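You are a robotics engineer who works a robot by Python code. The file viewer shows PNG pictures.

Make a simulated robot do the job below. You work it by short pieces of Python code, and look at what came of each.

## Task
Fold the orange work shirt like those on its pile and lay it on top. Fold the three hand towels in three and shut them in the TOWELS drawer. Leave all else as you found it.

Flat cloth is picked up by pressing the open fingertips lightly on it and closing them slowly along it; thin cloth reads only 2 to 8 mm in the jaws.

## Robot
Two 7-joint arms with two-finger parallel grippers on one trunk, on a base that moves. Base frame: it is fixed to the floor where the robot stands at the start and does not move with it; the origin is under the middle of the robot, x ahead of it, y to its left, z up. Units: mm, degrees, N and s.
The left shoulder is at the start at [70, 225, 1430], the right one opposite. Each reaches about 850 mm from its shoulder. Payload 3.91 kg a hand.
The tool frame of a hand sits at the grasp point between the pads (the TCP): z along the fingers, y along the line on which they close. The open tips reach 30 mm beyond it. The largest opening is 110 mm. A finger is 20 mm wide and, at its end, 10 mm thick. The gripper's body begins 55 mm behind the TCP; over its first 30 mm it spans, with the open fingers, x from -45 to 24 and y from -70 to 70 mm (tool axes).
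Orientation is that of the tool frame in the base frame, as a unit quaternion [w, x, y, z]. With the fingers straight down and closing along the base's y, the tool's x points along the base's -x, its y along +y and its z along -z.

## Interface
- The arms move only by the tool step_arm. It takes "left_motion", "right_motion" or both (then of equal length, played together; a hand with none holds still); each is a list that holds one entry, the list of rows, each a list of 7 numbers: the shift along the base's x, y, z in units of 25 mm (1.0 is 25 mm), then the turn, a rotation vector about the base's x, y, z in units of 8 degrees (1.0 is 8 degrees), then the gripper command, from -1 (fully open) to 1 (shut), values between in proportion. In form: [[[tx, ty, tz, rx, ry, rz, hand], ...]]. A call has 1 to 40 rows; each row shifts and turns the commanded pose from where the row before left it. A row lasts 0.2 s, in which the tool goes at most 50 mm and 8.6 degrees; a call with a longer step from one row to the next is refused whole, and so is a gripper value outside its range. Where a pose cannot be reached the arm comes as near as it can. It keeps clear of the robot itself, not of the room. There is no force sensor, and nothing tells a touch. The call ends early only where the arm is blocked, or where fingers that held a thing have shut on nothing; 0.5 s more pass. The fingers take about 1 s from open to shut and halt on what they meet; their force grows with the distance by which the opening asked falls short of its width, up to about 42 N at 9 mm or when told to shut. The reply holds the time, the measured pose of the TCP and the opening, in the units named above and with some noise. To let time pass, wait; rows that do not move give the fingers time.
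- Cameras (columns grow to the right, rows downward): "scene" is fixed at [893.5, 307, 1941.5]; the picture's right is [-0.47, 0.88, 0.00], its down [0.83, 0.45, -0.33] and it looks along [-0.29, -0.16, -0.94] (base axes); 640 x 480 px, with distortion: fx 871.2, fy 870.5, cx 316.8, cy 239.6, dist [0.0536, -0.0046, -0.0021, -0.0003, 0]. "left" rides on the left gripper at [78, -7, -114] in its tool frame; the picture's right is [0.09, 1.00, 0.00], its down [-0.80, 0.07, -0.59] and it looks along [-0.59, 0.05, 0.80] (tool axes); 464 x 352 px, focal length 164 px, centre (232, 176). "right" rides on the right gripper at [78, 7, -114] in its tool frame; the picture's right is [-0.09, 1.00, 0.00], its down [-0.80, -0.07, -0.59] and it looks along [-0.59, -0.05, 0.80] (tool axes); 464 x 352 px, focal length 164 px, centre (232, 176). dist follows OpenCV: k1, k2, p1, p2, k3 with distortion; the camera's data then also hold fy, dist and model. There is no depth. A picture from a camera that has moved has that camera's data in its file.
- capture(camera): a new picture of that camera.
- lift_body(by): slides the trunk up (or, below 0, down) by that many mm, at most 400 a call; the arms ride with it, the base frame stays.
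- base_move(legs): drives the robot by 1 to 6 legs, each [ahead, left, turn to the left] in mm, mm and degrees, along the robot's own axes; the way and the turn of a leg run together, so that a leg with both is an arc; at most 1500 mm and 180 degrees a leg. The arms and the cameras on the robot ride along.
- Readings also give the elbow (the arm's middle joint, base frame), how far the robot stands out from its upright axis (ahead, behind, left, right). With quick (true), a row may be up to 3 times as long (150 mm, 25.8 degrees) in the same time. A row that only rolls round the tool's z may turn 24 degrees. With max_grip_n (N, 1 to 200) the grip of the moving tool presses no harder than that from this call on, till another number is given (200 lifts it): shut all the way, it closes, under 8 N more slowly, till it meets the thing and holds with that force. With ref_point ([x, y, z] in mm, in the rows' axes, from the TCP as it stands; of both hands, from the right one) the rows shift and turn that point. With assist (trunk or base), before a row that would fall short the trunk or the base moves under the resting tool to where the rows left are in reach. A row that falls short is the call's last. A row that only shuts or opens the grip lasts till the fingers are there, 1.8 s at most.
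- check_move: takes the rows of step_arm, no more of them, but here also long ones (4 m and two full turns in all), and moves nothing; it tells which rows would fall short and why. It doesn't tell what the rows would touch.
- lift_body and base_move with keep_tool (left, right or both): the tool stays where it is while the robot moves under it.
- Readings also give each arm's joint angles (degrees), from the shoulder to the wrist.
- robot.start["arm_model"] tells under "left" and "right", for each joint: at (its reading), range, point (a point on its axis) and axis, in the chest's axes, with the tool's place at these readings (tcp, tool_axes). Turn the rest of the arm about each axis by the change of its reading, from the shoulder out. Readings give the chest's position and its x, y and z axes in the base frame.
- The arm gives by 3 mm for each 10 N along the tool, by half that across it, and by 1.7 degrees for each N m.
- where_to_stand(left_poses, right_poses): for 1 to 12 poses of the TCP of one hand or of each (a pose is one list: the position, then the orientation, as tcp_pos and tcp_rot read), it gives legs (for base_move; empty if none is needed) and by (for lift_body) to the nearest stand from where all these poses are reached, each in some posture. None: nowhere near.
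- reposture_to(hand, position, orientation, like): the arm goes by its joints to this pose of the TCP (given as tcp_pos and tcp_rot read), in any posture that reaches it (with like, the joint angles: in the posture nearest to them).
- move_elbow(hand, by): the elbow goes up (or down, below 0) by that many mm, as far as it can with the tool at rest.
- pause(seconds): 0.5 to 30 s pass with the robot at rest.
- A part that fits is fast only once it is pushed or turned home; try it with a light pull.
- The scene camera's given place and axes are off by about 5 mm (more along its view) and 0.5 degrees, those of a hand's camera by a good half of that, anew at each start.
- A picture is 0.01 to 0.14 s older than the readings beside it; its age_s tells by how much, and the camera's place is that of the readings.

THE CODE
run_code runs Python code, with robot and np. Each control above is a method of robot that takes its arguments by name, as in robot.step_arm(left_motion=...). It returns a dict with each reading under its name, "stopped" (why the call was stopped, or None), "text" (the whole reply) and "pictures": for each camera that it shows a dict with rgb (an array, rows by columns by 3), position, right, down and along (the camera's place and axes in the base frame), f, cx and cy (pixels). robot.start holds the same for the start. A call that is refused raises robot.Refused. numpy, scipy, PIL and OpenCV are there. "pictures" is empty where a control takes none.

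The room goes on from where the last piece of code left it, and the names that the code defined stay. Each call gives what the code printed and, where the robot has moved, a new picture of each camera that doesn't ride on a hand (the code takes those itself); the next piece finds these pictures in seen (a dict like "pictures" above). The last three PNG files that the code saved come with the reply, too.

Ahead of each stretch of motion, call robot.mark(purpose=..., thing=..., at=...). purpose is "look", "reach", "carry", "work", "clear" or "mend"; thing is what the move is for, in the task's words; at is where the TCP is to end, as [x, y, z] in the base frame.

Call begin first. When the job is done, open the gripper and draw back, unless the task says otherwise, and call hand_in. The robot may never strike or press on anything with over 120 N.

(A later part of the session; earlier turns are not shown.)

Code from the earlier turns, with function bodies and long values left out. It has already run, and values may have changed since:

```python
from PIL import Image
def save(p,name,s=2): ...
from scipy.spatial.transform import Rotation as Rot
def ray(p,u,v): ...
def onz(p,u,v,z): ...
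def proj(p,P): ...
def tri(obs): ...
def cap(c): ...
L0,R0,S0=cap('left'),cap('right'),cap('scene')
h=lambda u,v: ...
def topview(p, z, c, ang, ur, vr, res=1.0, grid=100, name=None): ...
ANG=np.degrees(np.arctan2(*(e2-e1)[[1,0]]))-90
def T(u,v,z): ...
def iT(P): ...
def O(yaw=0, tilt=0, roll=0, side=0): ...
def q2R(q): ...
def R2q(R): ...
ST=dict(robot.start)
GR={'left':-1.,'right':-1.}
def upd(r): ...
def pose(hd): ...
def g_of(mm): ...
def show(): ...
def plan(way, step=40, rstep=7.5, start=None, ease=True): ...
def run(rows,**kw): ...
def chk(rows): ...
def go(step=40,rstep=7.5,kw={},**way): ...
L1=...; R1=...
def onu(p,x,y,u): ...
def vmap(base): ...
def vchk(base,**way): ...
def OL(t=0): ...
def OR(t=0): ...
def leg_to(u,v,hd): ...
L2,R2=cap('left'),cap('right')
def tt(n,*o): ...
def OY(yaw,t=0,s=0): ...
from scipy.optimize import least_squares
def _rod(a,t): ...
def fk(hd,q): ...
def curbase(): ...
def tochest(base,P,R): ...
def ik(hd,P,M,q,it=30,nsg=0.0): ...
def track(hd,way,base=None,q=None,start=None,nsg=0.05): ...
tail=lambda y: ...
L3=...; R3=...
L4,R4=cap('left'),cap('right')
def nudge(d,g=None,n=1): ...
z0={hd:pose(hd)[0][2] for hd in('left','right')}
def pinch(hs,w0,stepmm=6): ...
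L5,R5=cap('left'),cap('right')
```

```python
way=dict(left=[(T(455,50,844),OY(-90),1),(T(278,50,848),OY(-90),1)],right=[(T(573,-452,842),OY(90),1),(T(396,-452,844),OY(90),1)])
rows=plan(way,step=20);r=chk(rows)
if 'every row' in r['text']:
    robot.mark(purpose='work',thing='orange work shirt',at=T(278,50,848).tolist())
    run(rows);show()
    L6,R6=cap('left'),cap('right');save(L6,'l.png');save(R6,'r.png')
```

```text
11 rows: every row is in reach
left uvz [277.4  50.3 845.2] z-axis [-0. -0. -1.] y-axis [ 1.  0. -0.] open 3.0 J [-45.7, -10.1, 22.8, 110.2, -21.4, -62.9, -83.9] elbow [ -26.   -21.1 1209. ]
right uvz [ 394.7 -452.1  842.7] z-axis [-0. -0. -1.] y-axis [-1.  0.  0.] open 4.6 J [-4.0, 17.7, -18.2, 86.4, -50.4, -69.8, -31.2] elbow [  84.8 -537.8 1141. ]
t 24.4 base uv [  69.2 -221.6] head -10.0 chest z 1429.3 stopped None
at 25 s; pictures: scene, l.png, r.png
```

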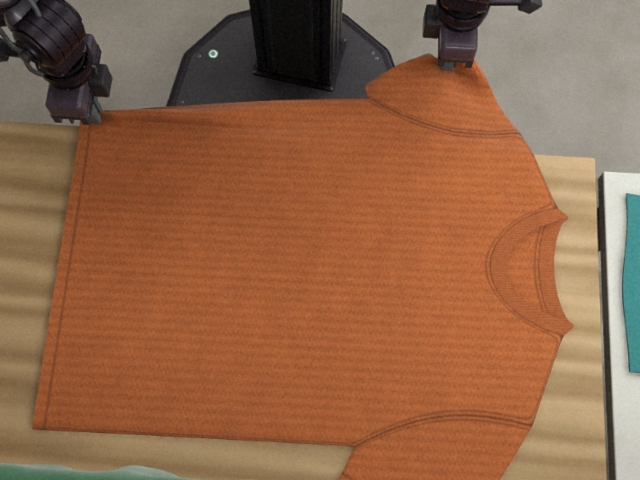

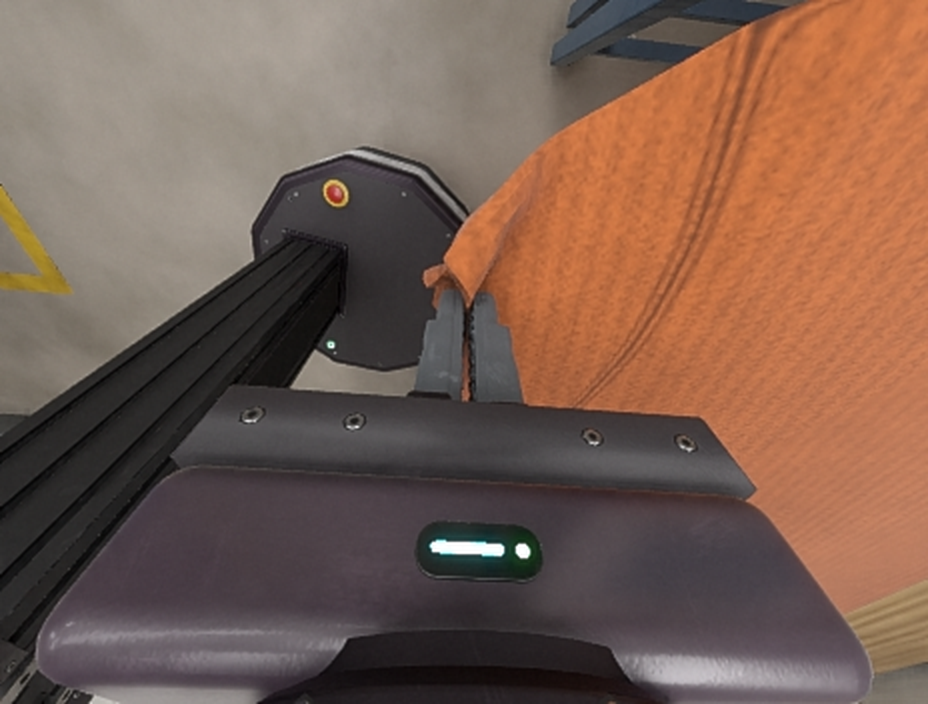

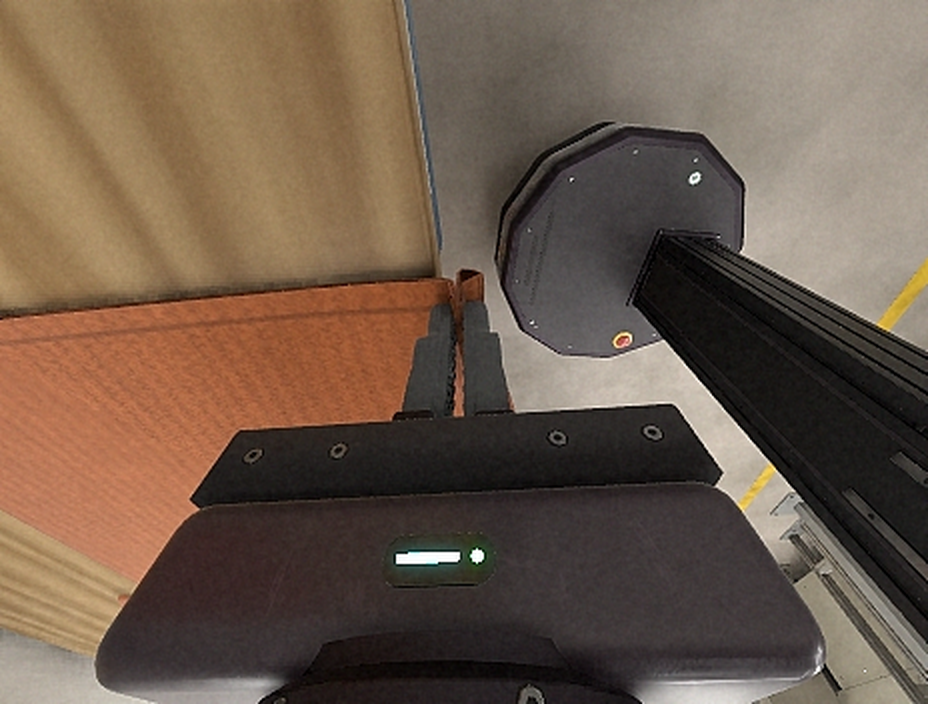

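```python
ZT=801.5
CAL={'scene':np.zeros(6),'left':np.zeros(6),'right':np.zeros(6)}
def corr(p,c):
    # c: shift (mm) and turn (deg) in the camera's own axes
    A=np.array([p['right'],p['down'],p['along']],float).T
    q=dict(p);q['position']=np.array(p['position'])+A@c[:3];B=A@Rot.from_rotvec(np.radians(c[3:])).as_matrix()
    q['right'],q['down'],q['along']=B.T;return q
for p in(L0,L1,L2,L3,L4):p['cam']='left'
for p in(R0,R1,R2,R3,R4):p['cam']='right'
S0['cam']='scene'
OBS=[[(L3,411,248),(L4,363,282),(S0,893,308),(R0,794,188)],[(L3,772,42),(L0,476,215),(S0,1056,546)],[(R3,503,208),(R4,537,266),(S0,130,433)],
[(L0,210,263),(S0,722,470)],[(L0,143,217),(S0,700,407)],[(L0,573,332),(S0,1148,745)],[(R1,531,204),(R2,497,152)],
[(R1,797,106),(R2,788,79),(L1,190,130),(L2,150,90)],[(R1,773,135),(R2,755,113),(L1,188,146),(L2,141,108)],[(L1,375,98),(L2,381,110)],[(R1,366,295),(R2,262,256)]]
X0=np.array([onz(o[0][0],*h(*o[0][1:]),ZT) for o in OBS])
TIPS={'left':((453.8,52.6,899.8),O(-90),L3,[(405,286),(528,297)]),'right':((575.2,-438.9,900.2),O(90),R3,[(397,308),(521,298)])}
def res(x):
    C={'scene':x[:6],'left':x[6:12],'right':x[12:18]};X=x[18:].reshape(-1,3);r=[]
    for o,P in zip(OBS,X):
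        for p,a,b in o: r+=list((proj(corr(p,C[p['cam']]),P)[0,:2]-h(a,b))/.9)
        r.append((P[2]-ZT-1.5)/2)
    for hd,(t,R,p,px) in TIPS.items():
        for y,q in zip((-29,29),px): r+=list((proj(corr(p,C[hd]),T(*t)+R.apply([8,y,30]))[0,:2]-h(*q))/1.5)
    r+=list((proj(corr(S0,C['scene']),T(453.8,52.6,899.8)+O(-90).apply([0,34,30]))[0,:2]-[450.3,182.5])/1.5)
    r+=list(x[:6]/[5,5,8,.5,.5,.5])+list(x[6:12]/[3,3,3,.35,.35,.35])+list(x[12:18]/[3,3,3,.35,.35,.35])
    return np.array(r)
s=least_squares(res,np.concatenate([np.zeros(18),X0.ravel()]));print(np.sqrt(np.mean(s.fun**2)),s.x[:18].reshape(3,6).round(2))
print([iT(P).tolist() for P in s.x[18:].reshape(-1,3)])
CAL={'scene':s.x[:6],'left':s.x[6:12],'right':s.x[12:18]}
def cap(c):
    p=robot.capture(camera=c)['pictures'][c];return corr(p,CAL[c])
def stop(name='s.png',z=803,res=0.8):
    p=cap('scene');topview(p,z,(0,0),ANG,(330,920),(-620,340),res,grid=50,name=name);return p
S6=stop()
print([iT(onz(S6,*p,803)).tolist() for p in((33,429),(355,445),(568,217),(573,326),(595,157),(0,120.5))])
```

```text
0.40975979391781103 [[-0.82  2.67 -1.28 -0.5  -0.19  0.07]
 [-0.58 -0.12  1.35  0.05 -0.08 -0.18]
 [ 2.71 -3.96 -0.16  0.07  0.08  0.19]]
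[[416.0, 55.2, 803.0], [585.2, 169.3, 802.8], [547.0, -471.8, 802.5], [546.3, -59.2, 802.1], [499.8, -78.0, 803.1], [717.8, 226.7, 803.8], [1039.8, -470.7, 803.1], [1045.7, -57.0, 802.5], [1090.0, -75.0, 803.7], [872.5, 229.8, 803.1], [1172.4, -1073.9, 803.0]]
[[837.7, -464.3, 803.0], [830.5, -52.3, 803.0], [501.0, 224.9, 803.0], [655.6, 227.9, 803.0], [407.6, 264.6, 803.0], [408.2, -586.7, 803.0]]
at 25 s; pictures: s.png
```

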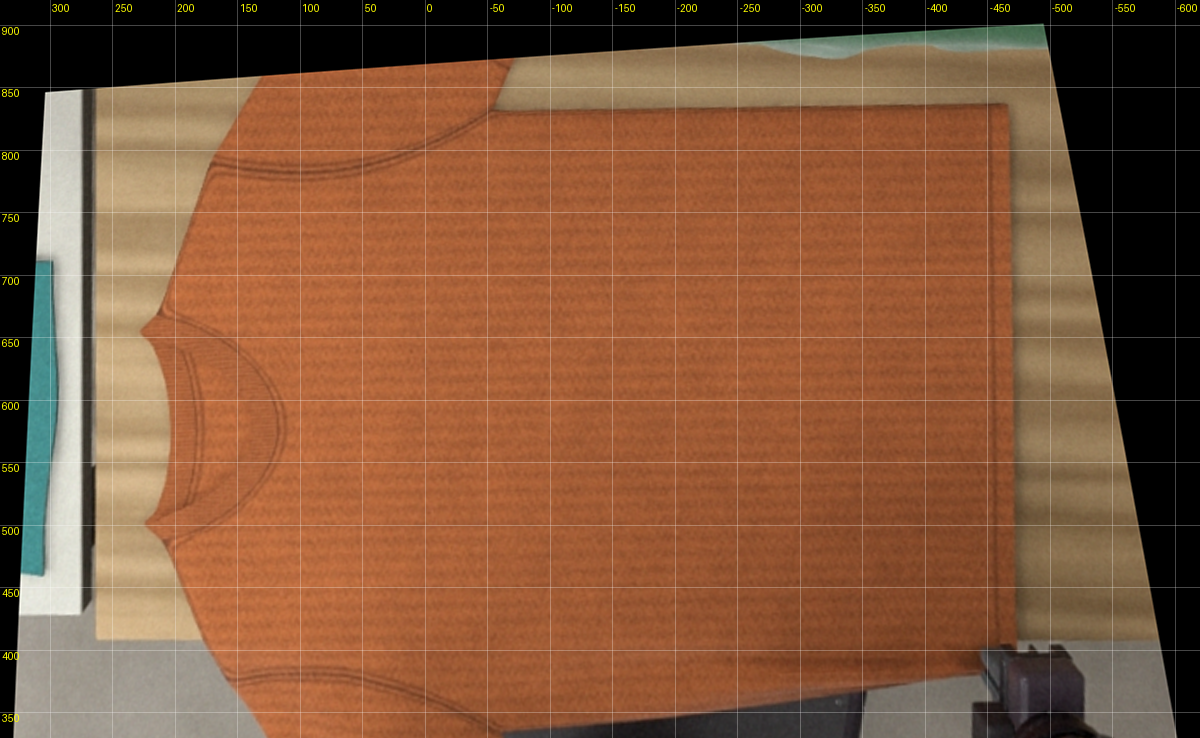

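```python
def avg(c,n=8):
    ps=[cap(c) for i in range(n)];p=dict(ps[0]);p['rgb']=np.mean([q['rgb'] for q in ps],0).round().astype(np.uint8);return p
def crop(p,x0,y0,x1,y1,name,s=6,rot=0,gain=1):
    a=np.clip(p['rgb'][y0:y1,x0:x1]*float(gain),0,255).astype(np.uint8)
    Image.fromarray(a).resize(((x1-x0)*s,(y1-y0)*s),Image.BICUBIC).rotate(rot,expand=True).save(name)
Sa=avg('scene');crop(Sa,470,190,600,350,'s.png',6,90,1.3)
crop(R2,100,40,200,105,'r.png',10,180,1.4)
Ra=avg('right');crop(Ra,190,120,270,180,'z.png',12,0,1.5)
```

```text
at 25 s; pictures: s.png, r.png, z.png
```

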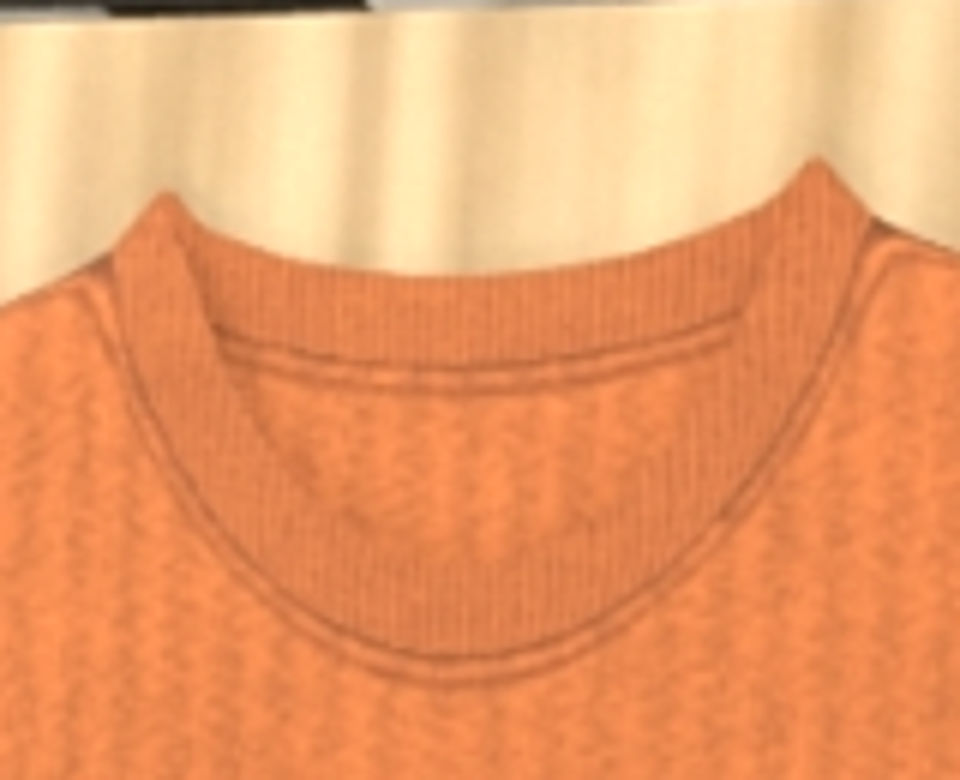

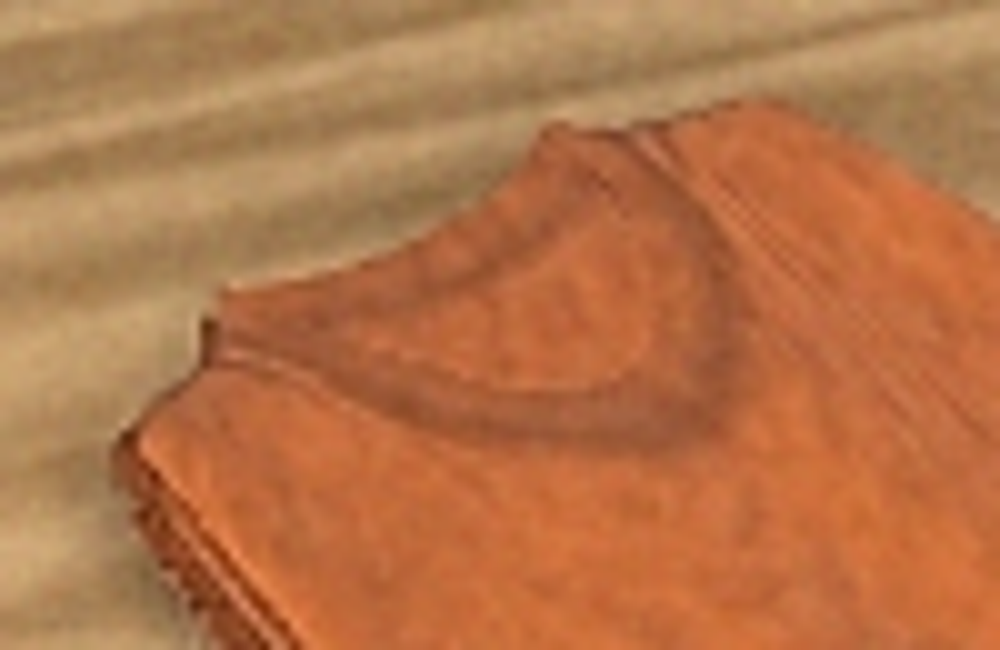

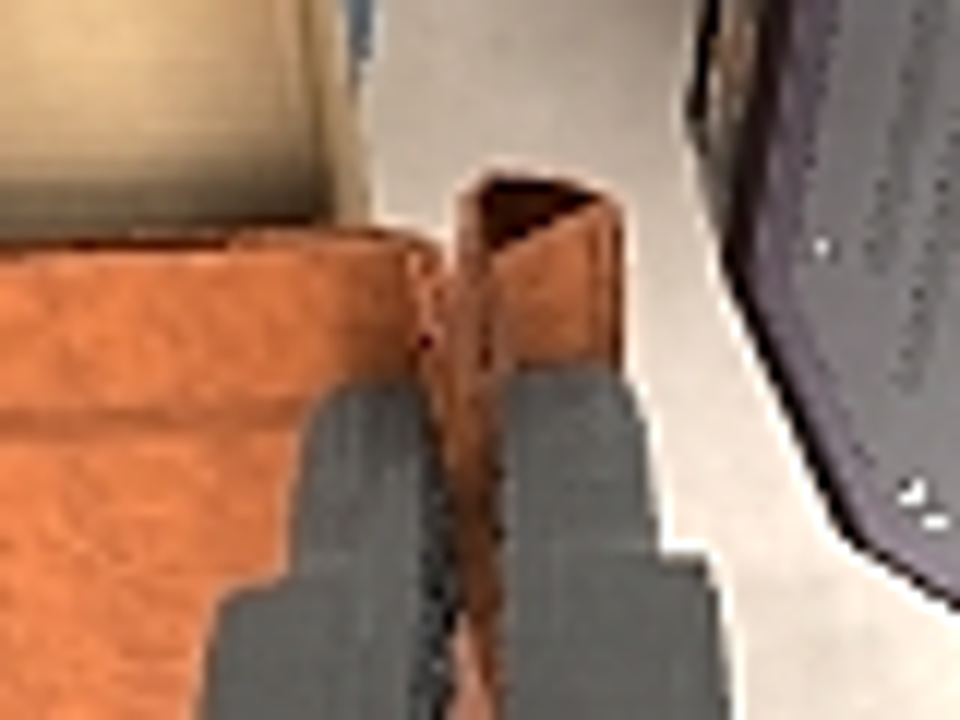

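```python
La,Ra=avg('left',4),avg('right',4)
topview(La,0,(0,0),ANG,(-1600,800),(-1600,1200),3,grid=200,name='l.png')
topview(Ra,0,(0,0),ANG,(-1600,800),(-1600,1200),3,grid=200,name='r.png')
```

```text
at 25 s; pictures: l.png, r.png
```

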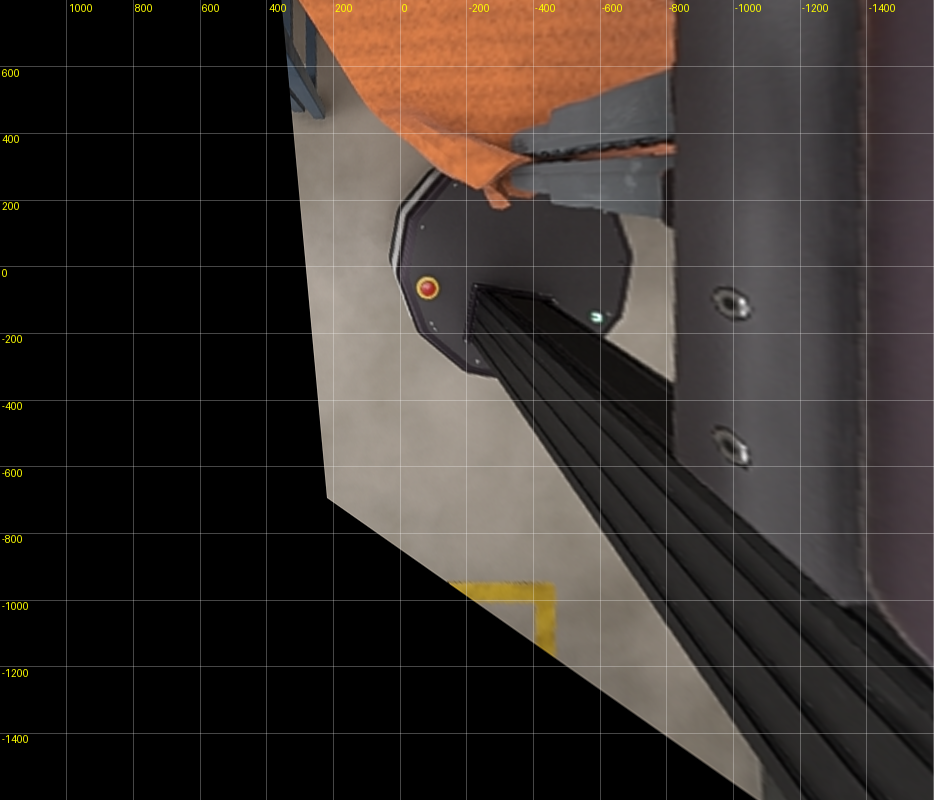

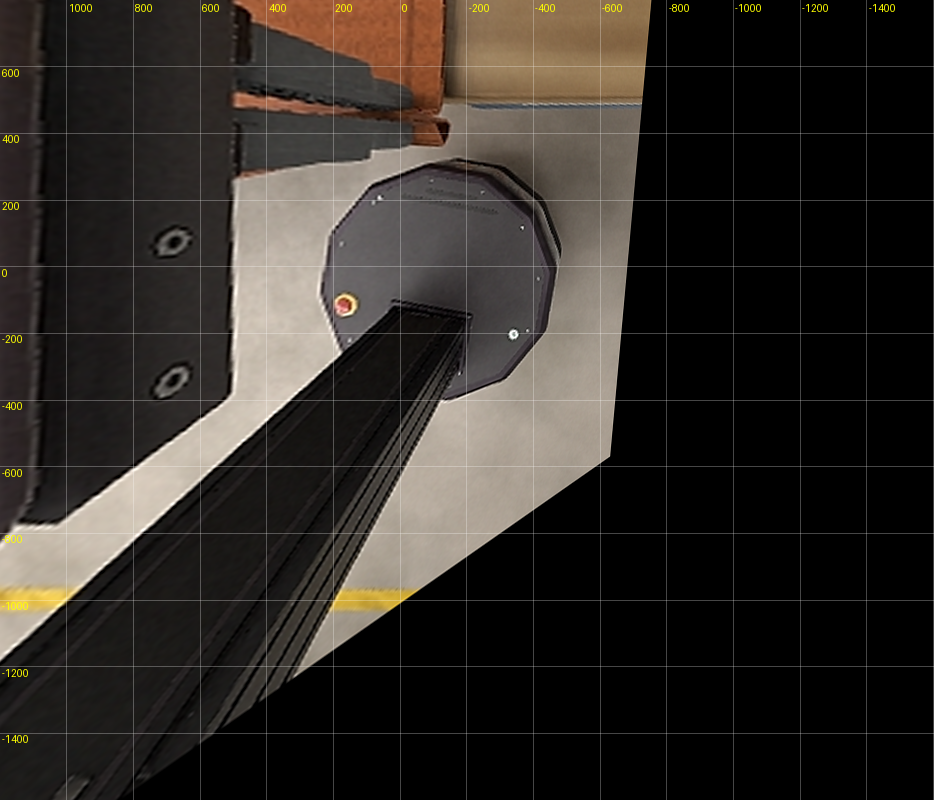

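```python
CMD={hd:pose(hd) for hd in('left','right')}
def sync(hs=('left','right')):
    for hd in hs: CMD[hd]=pose(hd)
_plan=plan
def plan(way,step=40,rstep=7.5,start=None,ease=True): return _plan(way,step,rstep,start or CMD,ease)
def run(rows,**kw):
    N=len(next(iter(rows.values())))
    for i in range(0,N,40):
        r=upd(robot.step_arm(**{hd+'_motion':[rows[hd][i:i+40]] for hd in rows},**kw))
        for hd in rows:
            GR[hd]=rows[hd][i:i+40][-1][6];p,R=CMD[hd]
            for w in rows[hd][i:i+40]: p=p+25*np.array(w[:3]);R=Rot.from_rotvec(np.radians(8*np.array(w[3:6])))*R
            CMD[hd]=(p,R)
        if r['stopped']: print('STOPPED',r['stopped']);sync();break
    for hd in CMD:
        e=pose(hd)[0]-CMD[hd][0]
        if np.linalg.norm(e)>1.5: print(hd,'lag',iT(e))
    return r
def do(purpose,thing,step=40,rstep=7.5,kw={},**way):
    rows=plan(way,step,rstep);N=len(next(iter(rows.values())))
    t=robot.check_move(**{hd+'_motion':[rows[hd][:40]] for hd in rows})['text']
    if 'every row' not in t and not kw.get('assist'): print('NOT DONE',N,t);return False
    robot.mark(purpose=purpose,thing=thing,at=way[list(way)[0]][-1][0].tolist())
    r=run(rows,**kw);show();return not r['stopped']
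def base(u,v,hd,purpose,thing,keep=None,hand='left'):
    lg=leg_to(u,v,hd);b=curbase();p=iT(pose(hand)[0])
    a=np.radians(hd-b[2]);d=p[:2]-np.array(b[:2]);at=T(u+d[0]*np.cos(a)-d[1]*np.sin(a),v+d[0]*np.sin(a)+d[1]*np.cos(a),p[2]) if keep not in(hand,'both') else pose(hand)[0]
    robot.mark(purpose=purpose,thing=thing,at=at.tolist())
    r=upd(robot.base_move(legs=[lg],**({'keep_tool':keep} if keep else {})));sync();show();return r
def pics(s=2):
    global Lp,Rp
    Lp,Rp=cap('left'),cap('right');save(Lp,'l.png',s);save(Rp,'r.png',s)
SH='orange work shirt'
ok=do('work',SH,step=30,left=[(T(310,50,930),OY(-90,5),1),(T(400,50,1010),OY(-90,15),1),(T(500,48,1090),OY(-90,28),1)],right=[(T(415,-452,878),OY(90,0),1),(T(455,-452,922),OY(90,5),1),(T(500,-451,972),OY(90,10),1)])
if ok: pics()
```

```text
left uvz [ 500.7   48.  1089.8] z-axis [ 0.47  0.   -0.88] y-axis [0.88 0.   0.47] open 3.0 J [-27.2, 52.6, 18.9, 132.0, -72.8, -47.4, 20.4] elbow [ 156.   237.8 1264. ]
right uvz [ 500.6 -451.2  970.8] z-axis [ 0.17  0.   -0.99] y-axis [-0.99  0.   -0.17] open 4.6 J [4.9, 1.1, -0.3, 93.8, -67.4, -86.9, -32.0] elbow [ 144.7 -468.4 1133. ]
t 28.9 base uv [  69.2 -221.6] head -10.0 chest z 1429.8 stopped None
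at 30 s; pictures: scene, l.png, r.png
```

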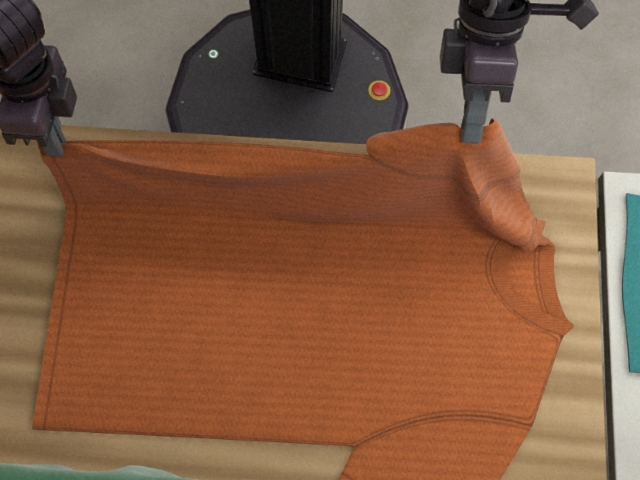

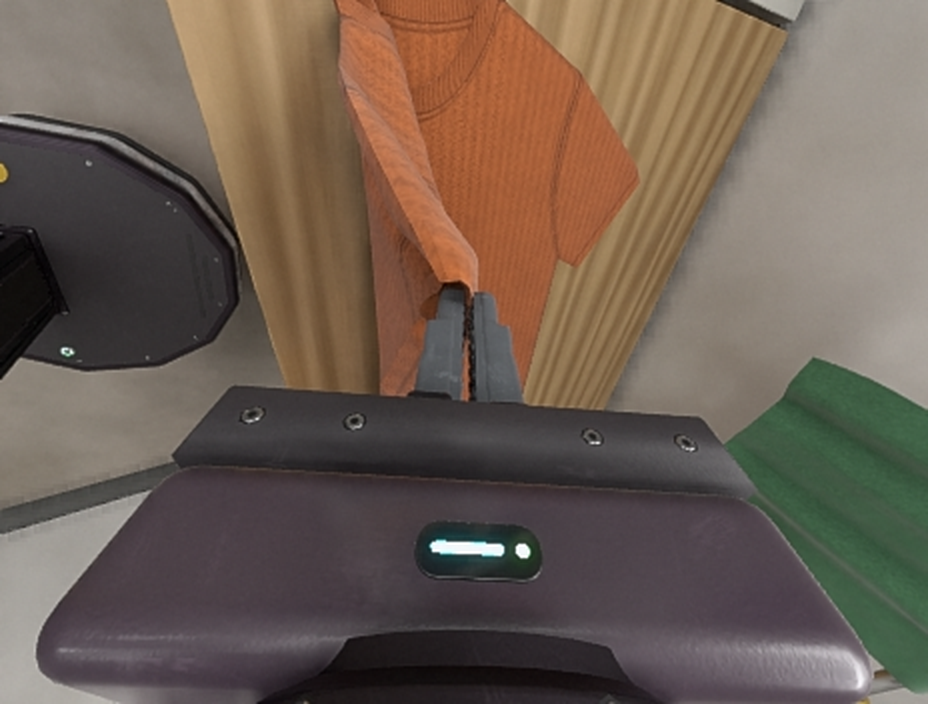

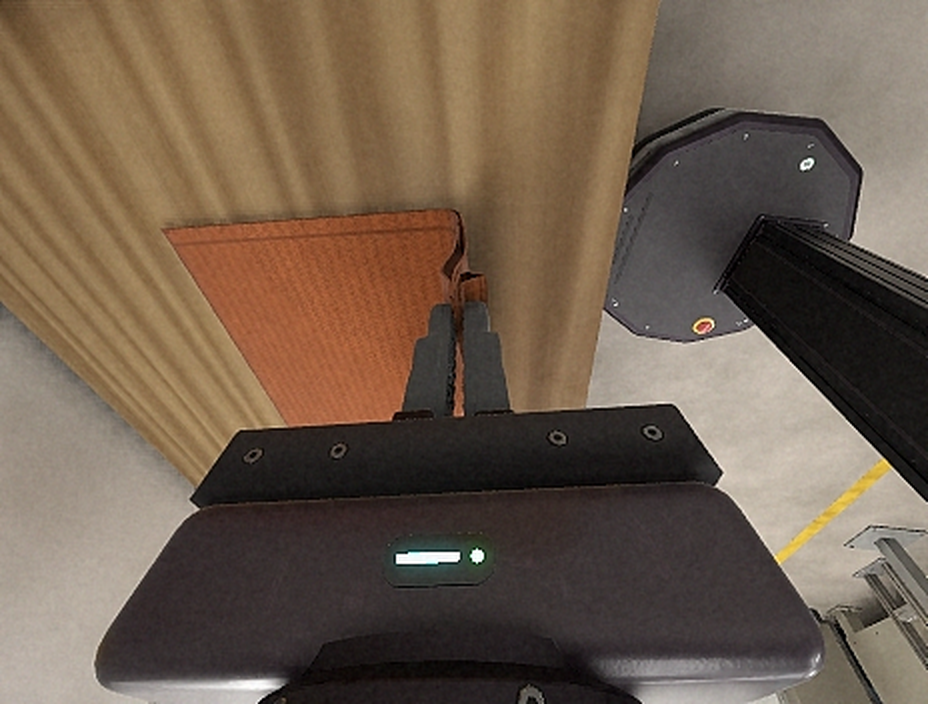

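```python
base(-310,-221.6,-10,'work',SH);pics()
```

```text
left uvz [ 114.2   47.6 1090. ] z-axis [ 0.47 -0.   -0.88] y-axis [ 0.88 -0.    0.47] open 3.0 J [-27.3, 52.5, 18.9, 132.1, -72.8, -47.5, 20.4] elbow [-227.6  239.2 1264. ]
right uvz [ 113.  -451.1  971.4] z-axis [ 0.17  0.   -0.99] y-axis [-0.99  0.   -0.17] open 4.6 J [4.8, 1.0, -0.2, 93.8, -67.5, -86.9, -32.1] elbow [-241.6 -465.8 1133. ]
t 32.7 base uv [-314.1 -220.1] head -10.3 chest z 1429.8 stopped None
at 34 s; pictures: scene, l.png, r.png
```

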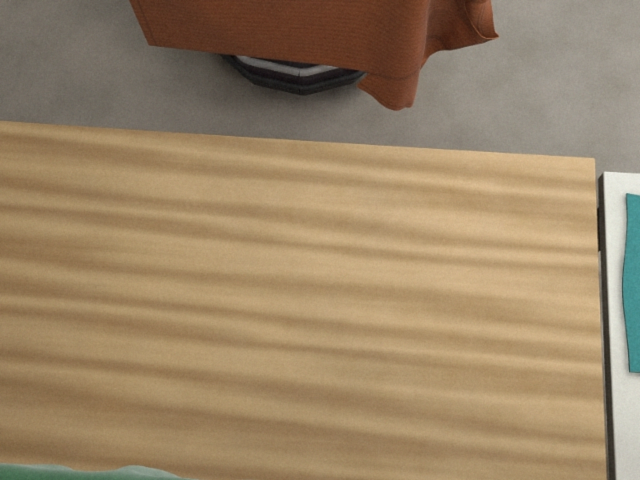

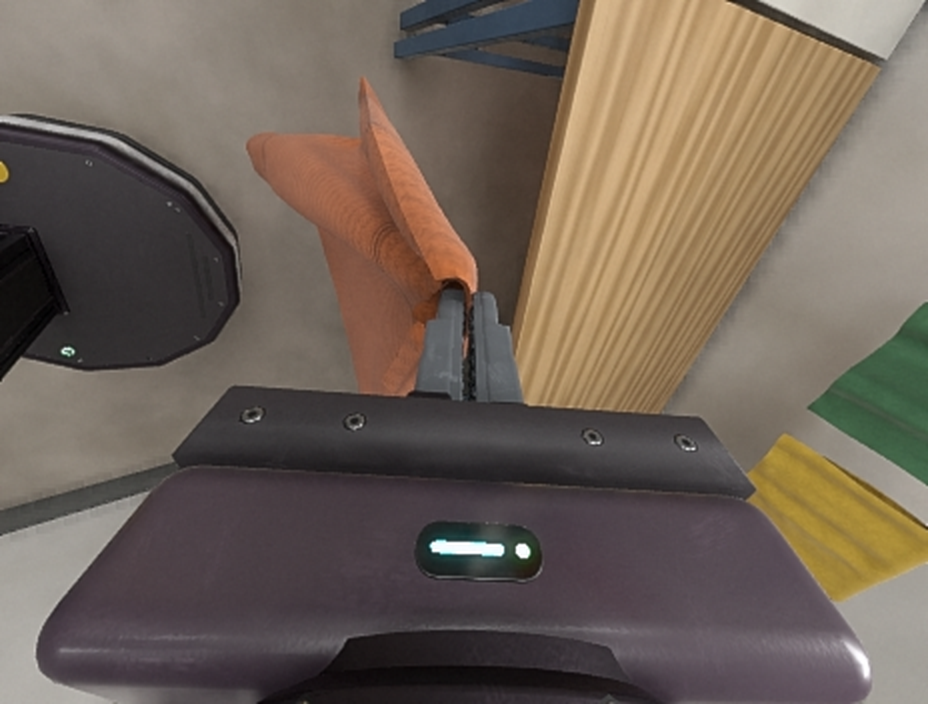

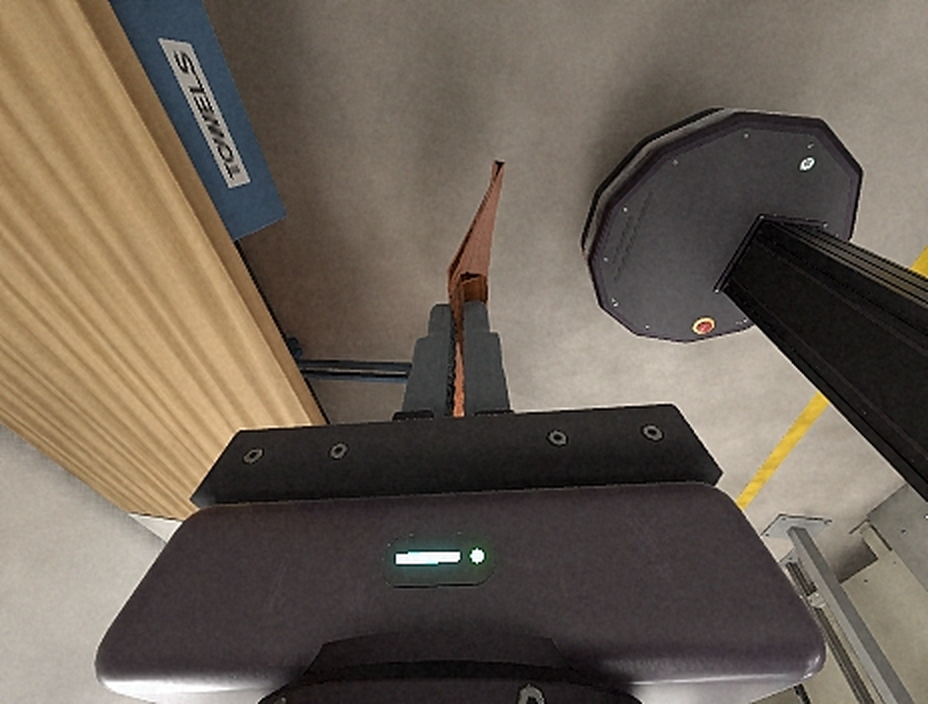

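```python
Rd1=Rp
ok=do('work',SH,step=25,left=[(T(200,48,1020),OY(-90,15),1)],right=[(T(120,-451,940),OY(90,5),1)])
if ok: base(290,-221,-10,'work',SH);pics()
```

```text
left uvz [ 200.6   48.1 1019.7] z-axis [ 0.26 -0.   -0.97] y-axis [0.97 0.   0.26] open 3.0 J [14.0, 57.2, -21.8, 100.8, -74.4, -38.9, 21.8] elbow [-104.9  224.2 1271. ]
right uvz [ 121.2 -451.   939.6] z-axis [ 0.09 -0.   -1.  ] y-axis [-1.    0.   -0.09] open 4.6 J [8.9, 3.1, -3.6, 84.4, -64.2, -85.4, -32.4] elbow [-223.6 -479.4 1137. ]
t 39.6 base uv [-314.2 -220.1] head -10.3 chest z 1429.7 stopped None
left uvz [ 804.7   50.7 1018.9] z-axis [ 0.26 -0.   -0.97] y-axis [0.97 0.01 0.26] open 3.0 J [14.1, 57.0, -21.9, 100.5, -74.6, -38.9, 21.8] elbow [ 498.   224.6 1270. ]
right uvz [ 727.6 -448.5  939.1] z-axis [ 0.08 -0.   -1.  ] y-axis [-1.   -0.   -0.08] open 4.6 J [9.0, 3.1, -3.6, 84.3, -64.2, -85.4, -32.5] elbow [ 382.8 -478.4 1137. ]
t 44.6 base uv [ 289.9 -216.1] head -9.9 chest z 1429.7 stopped None
at 46 s; pictures: scene, l.png, r.png
```

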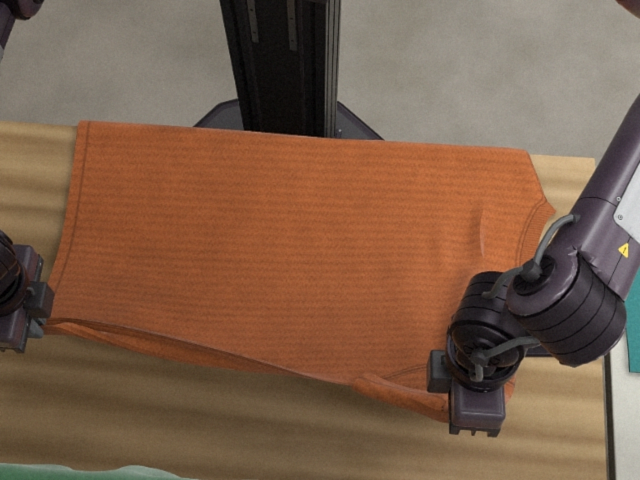

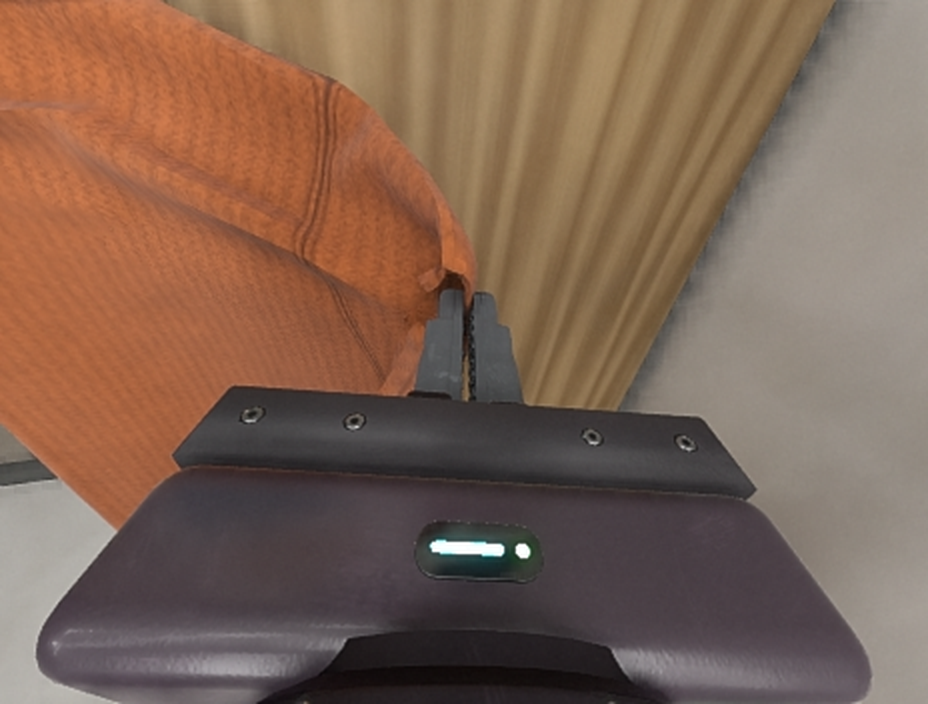

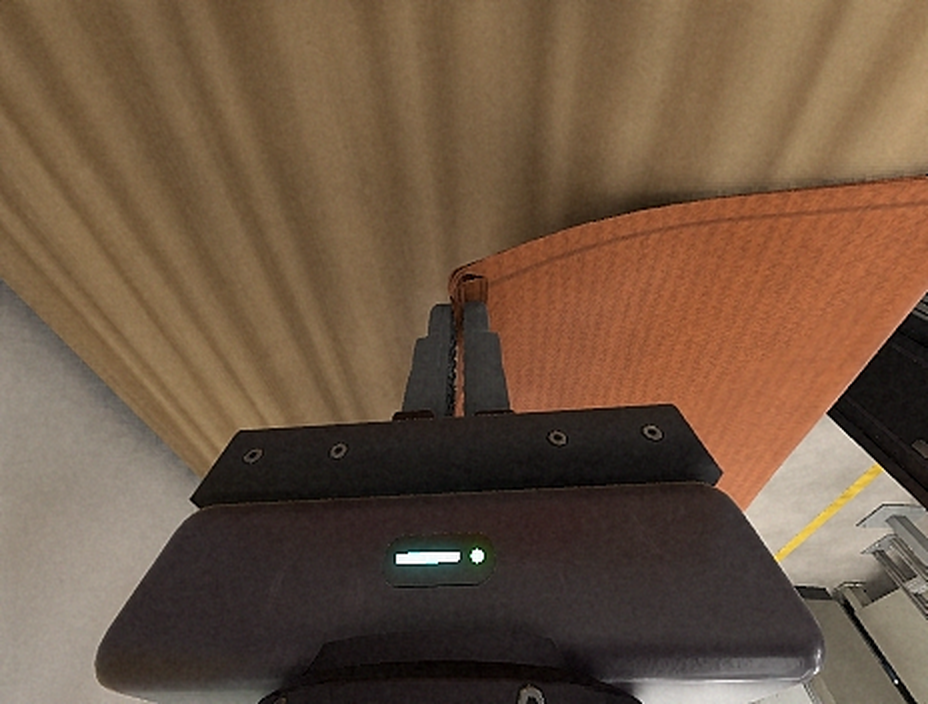

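```python
def K(u,v,z,R,g=1): return (T(u,v,z)-R.apply([0,0,30]),R,g)   # key pose given by the finger tips
def tip(hd): p,R=pose(hd);return iT(p+R.apply([0,0,30]))
def lift(by,purpose,thing,keep=None,hand='left'):
    at=pose(hand)[0]+(0 if keep in(hand,'both') else np.array([0,0,by]))
    robot.mark(purpose=purpose,thing=thing,at=at.tolist())
    r=upd(robot.lift_body(by=float(by),**({'keep_tool':keep} if keep else {})));sync();show();return r
wl=[K(950,50,885,OY(-90,27)),K(1095,50,832,OY(-90,35))];wr=[K(842,-449,855,OY(90,20)),K(980,-450,826,OY(90,35))]
b=curbase()
t=vchk((b[0],b[1],b[2],1290),left=wl,right=wr)
if 'every row' in t:
    lift(-140,'work',SH,'both')
    if do('work',SH,step=22,left=wl,right=wr): pics();S7=stop()
```

```text
(np.float64(289.9), np.float64(-216.1), np.float64(-9.854857789287507), 1290) every row is in reach
left uvz [ 803.9   50.1 1020. ] z-axis [ 0.26 -0.   -0.97] y-axis [0.97 0.01 0.26] open 3.0 J [18.4, 58.8, -20.3, 104.6, -83.8, -36.6, 29.4] elbow [ 508.5  228.6 1239. ]
right uvz [ 727.1 -448.6  939.8] z-axis [ 0.09 -0.   -1.  ] y-axis [-1.   -0.   -0.09] open 4.6 J [8.6, -8.4, 8.0, 90.5, -69.4, -98.4, -38.4] elbow [ 390.  -423.5 1096. ]
t 47.0 base uv [ 289.9 -216.1] head -9.9 chest z 1386.6 stopped None
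NOT DONE 16 left hand would fall short: row 15, 16 (row 15: the arm is stretched; short by 21.0 mm and 1.0 degrees; the last pose is in reach with the trunk moved by -50.0 mm; with assist the robot looks for a place from which the rows are in reach)
at 48 s; pictures: scene
```

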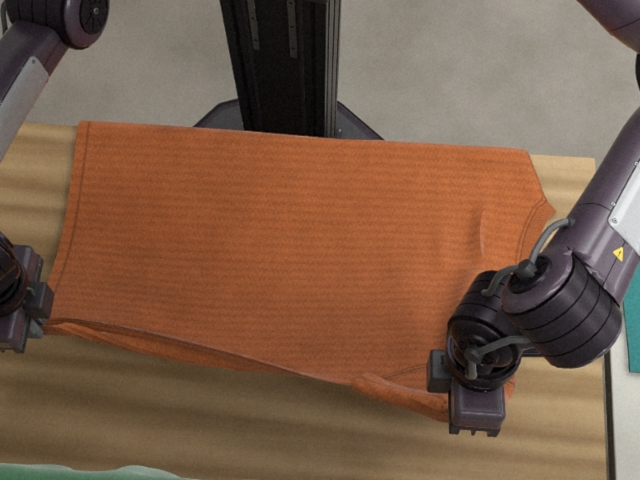

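```python
if do('work',SH,step=22,kw={'assist':'trunk'},left=wl,right=wr): pics();S7=stop()
print(ST['text'][-400:])
```

```text
left lag [ 2.9  1.  -1.9]
left uvz [1080.7   51.   854.7] z-axis [ 0.58  0.   -0.82] y-axis [0.82 0.   0.58] open 3.0 J [49.3, 12.9, 9.6, 18.5, -5.1, -33.6, -91.5] elbow [ 639.2   20.2 1161. ]
right uvz [ 962.  -450.4  850.8] z-axis [ 0.57  0.   -0.82] y-axis [-0.82  0.   -0.57] open 4.6 J [39.8, 8.5, -37.8, 45.3, -18.6, -39.0, -47.9] elbow [ 514.6 -519.4 1118. ]
t 56.0 base uv [ 289.9 -216.1] head -9.9 chest z 1336.6 stopped None
f: [110.0, -310.0]
right joints allow a turn about the tool's z of: [110.0, -220.0]
moved under the tool (ahead, left, up): [0.0, 0.0, -50.0]
trunk travel left (down, up): [-831.0, 109.0]
robot x, y, heading: [353.2, -77.3, 14.5]
stands out: [760.0, 260.0, 490.0, 330.0]
chest position: [359.8, -77.4, 1336.6]
chest axes: [[0.9683, 0.2499, -0.0049], [-0.2499, 0.9683, -0.0007], [0.0046, 0.0019, 1.0]]
at 56 s; pictures: scene, l.png, r.png, s.png
```

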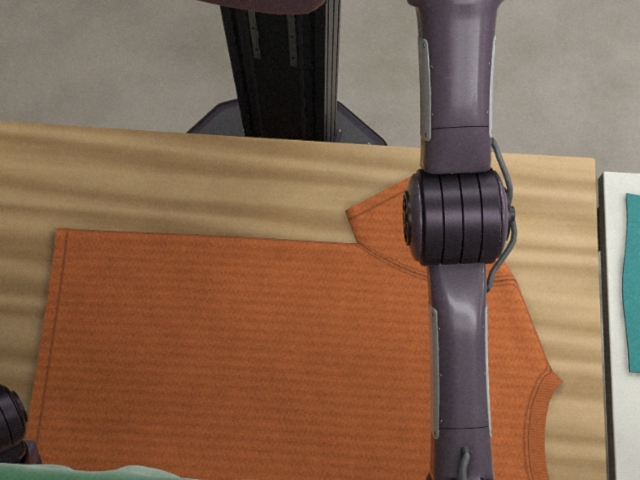

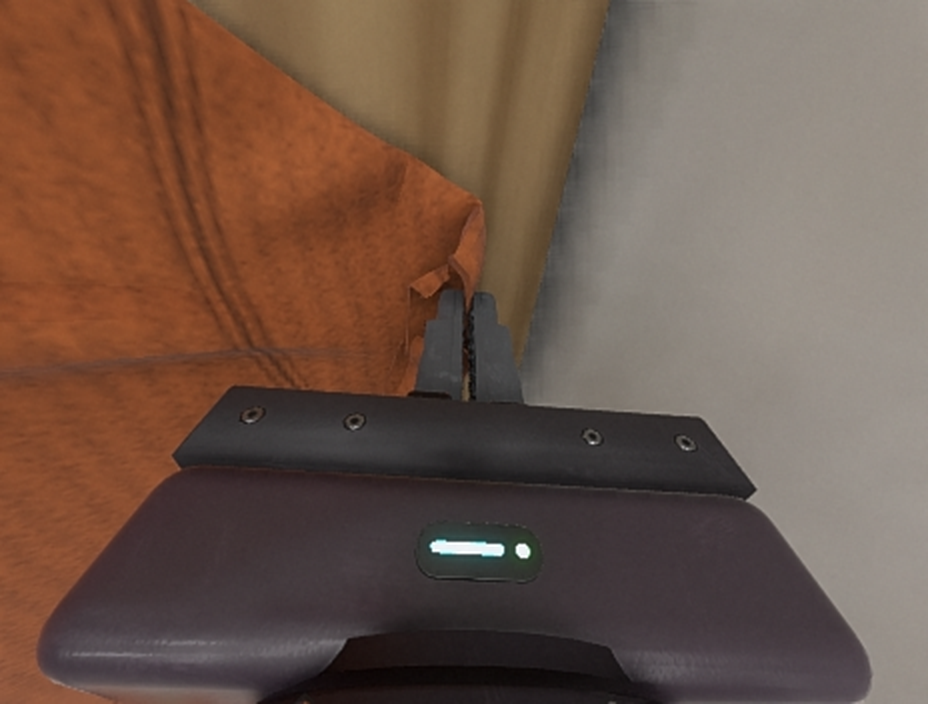

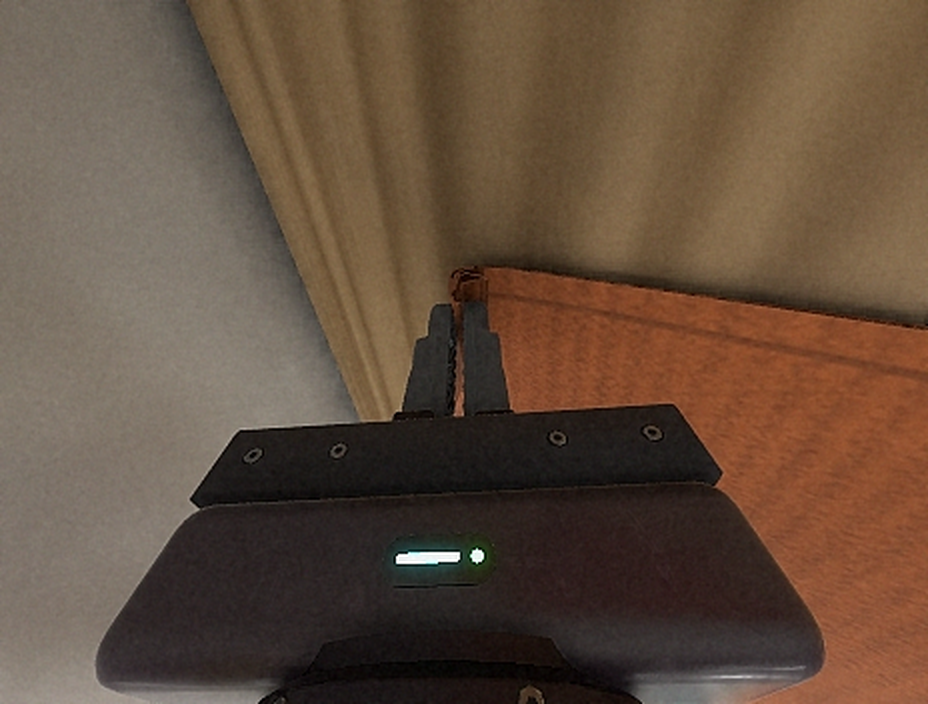

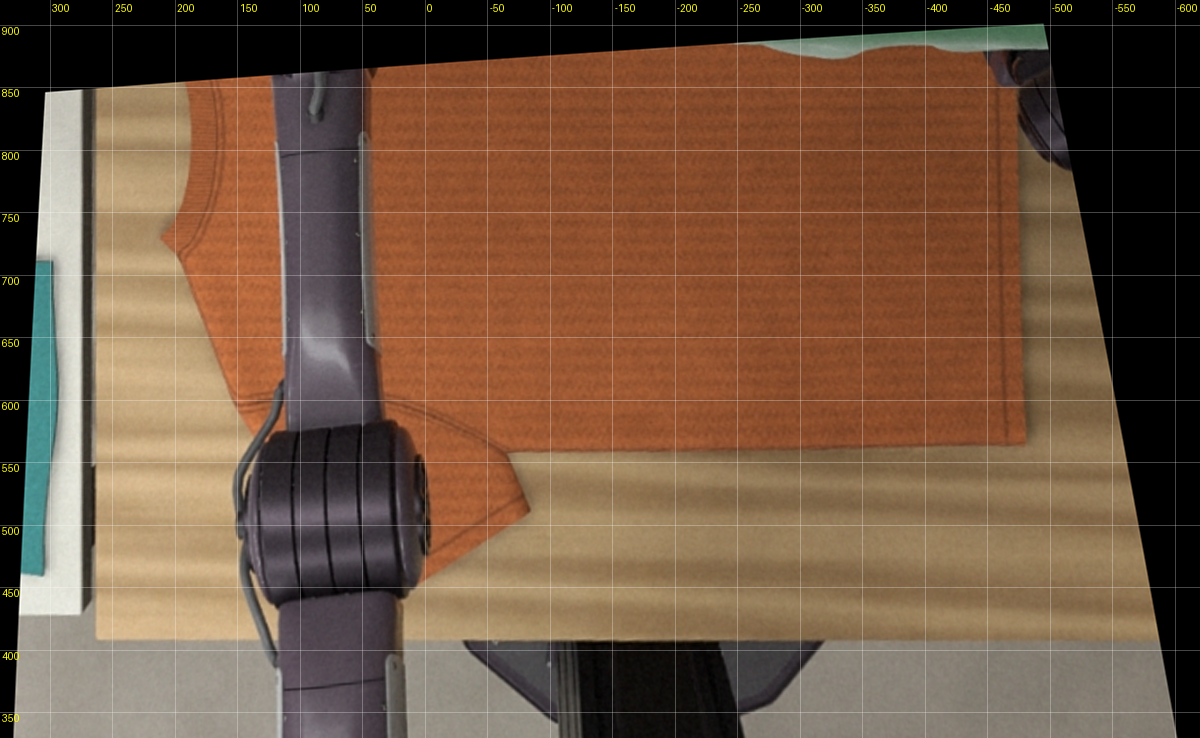

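```python
R1c,R2c=corr(R1,CAL['right']),corr(R2,CAL['right'])
for n,a,b in(('far right',(358,258),(247,190)),('collar r',(383,251),(288,184)),('collar l',(427,223),(357,150)),('far left',(436,205),(372,122))): tt(n,(R1c,*a),(R2c,*b))
for z in(825,835,845):
    P=[iT(onz(R1c,*h(*p),z))[:2] for p in((256,81),(190,183),(358,258),(436,205))];print(z,np.array(P).tolist(),np.linalg.norm(P[0]-P[1]),np.linalg.norm(P[2]-P[3]),np.linalg.norm(P[1]-P[2]),np.linalg.norm(P[0]-P[3]))
    print('   collar',np.linalg.norm(onz(R2c,*h(288,184),z)-onz(R2c,*h(357,150),z)))
print('bottom near left',iT(onz(R1c,*h(273,69),802)),'far left',iT(onz(R1c,*h(438,196),802)))
topview(R1c,832,(0,0),ANG,(550,1050),(-1050,-550),.6,grid=50,name='l.png')
topview(R2c,832,(0,0),ANG,(550,1050),(-1050,-550),.6,grid=50,name='r.png')
```

```text
far right [ 967.5 -896.2  823.2] [1.8, 1.8]
collar r [ 975.9 -821.1  824.7] [0.4, 0.4]
collar l [ 959.  -680.2  813.4] [0.7, 0.7]
far left [ 928.1 -636.4  807.5] [0.5, 0.5]
825 [[603.3, -684.4], [640.7, -937.5], [965.5, -891.7], [908.6, -624.9]] 255.8483339793324 272.8000183284452 328.01323144044045 311.0439518781872
   collar 150.2325822146536
835 [[599.5, -676.3], [636.0, -923.4], [953.3, -878.7], [897.7, -618.2]] 249.78122427436378 266.3674341956989 320.4331131453177 303.8072579778173
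   collar 146.72198264206204
845 [[595.7, -668.1], [631.3, -909.4], [941.0, -865.7], [886.8, -611.4]] 243.91197182590275 260.0117881943048 312.7679331389329 296.5705649588306
   collar 143.21138306947066
bottom near left [ 614.4 -671.4  802. ] far left [ 914.  -622.7  802. ]
at 56 s; pictures: l.png, r.png
```

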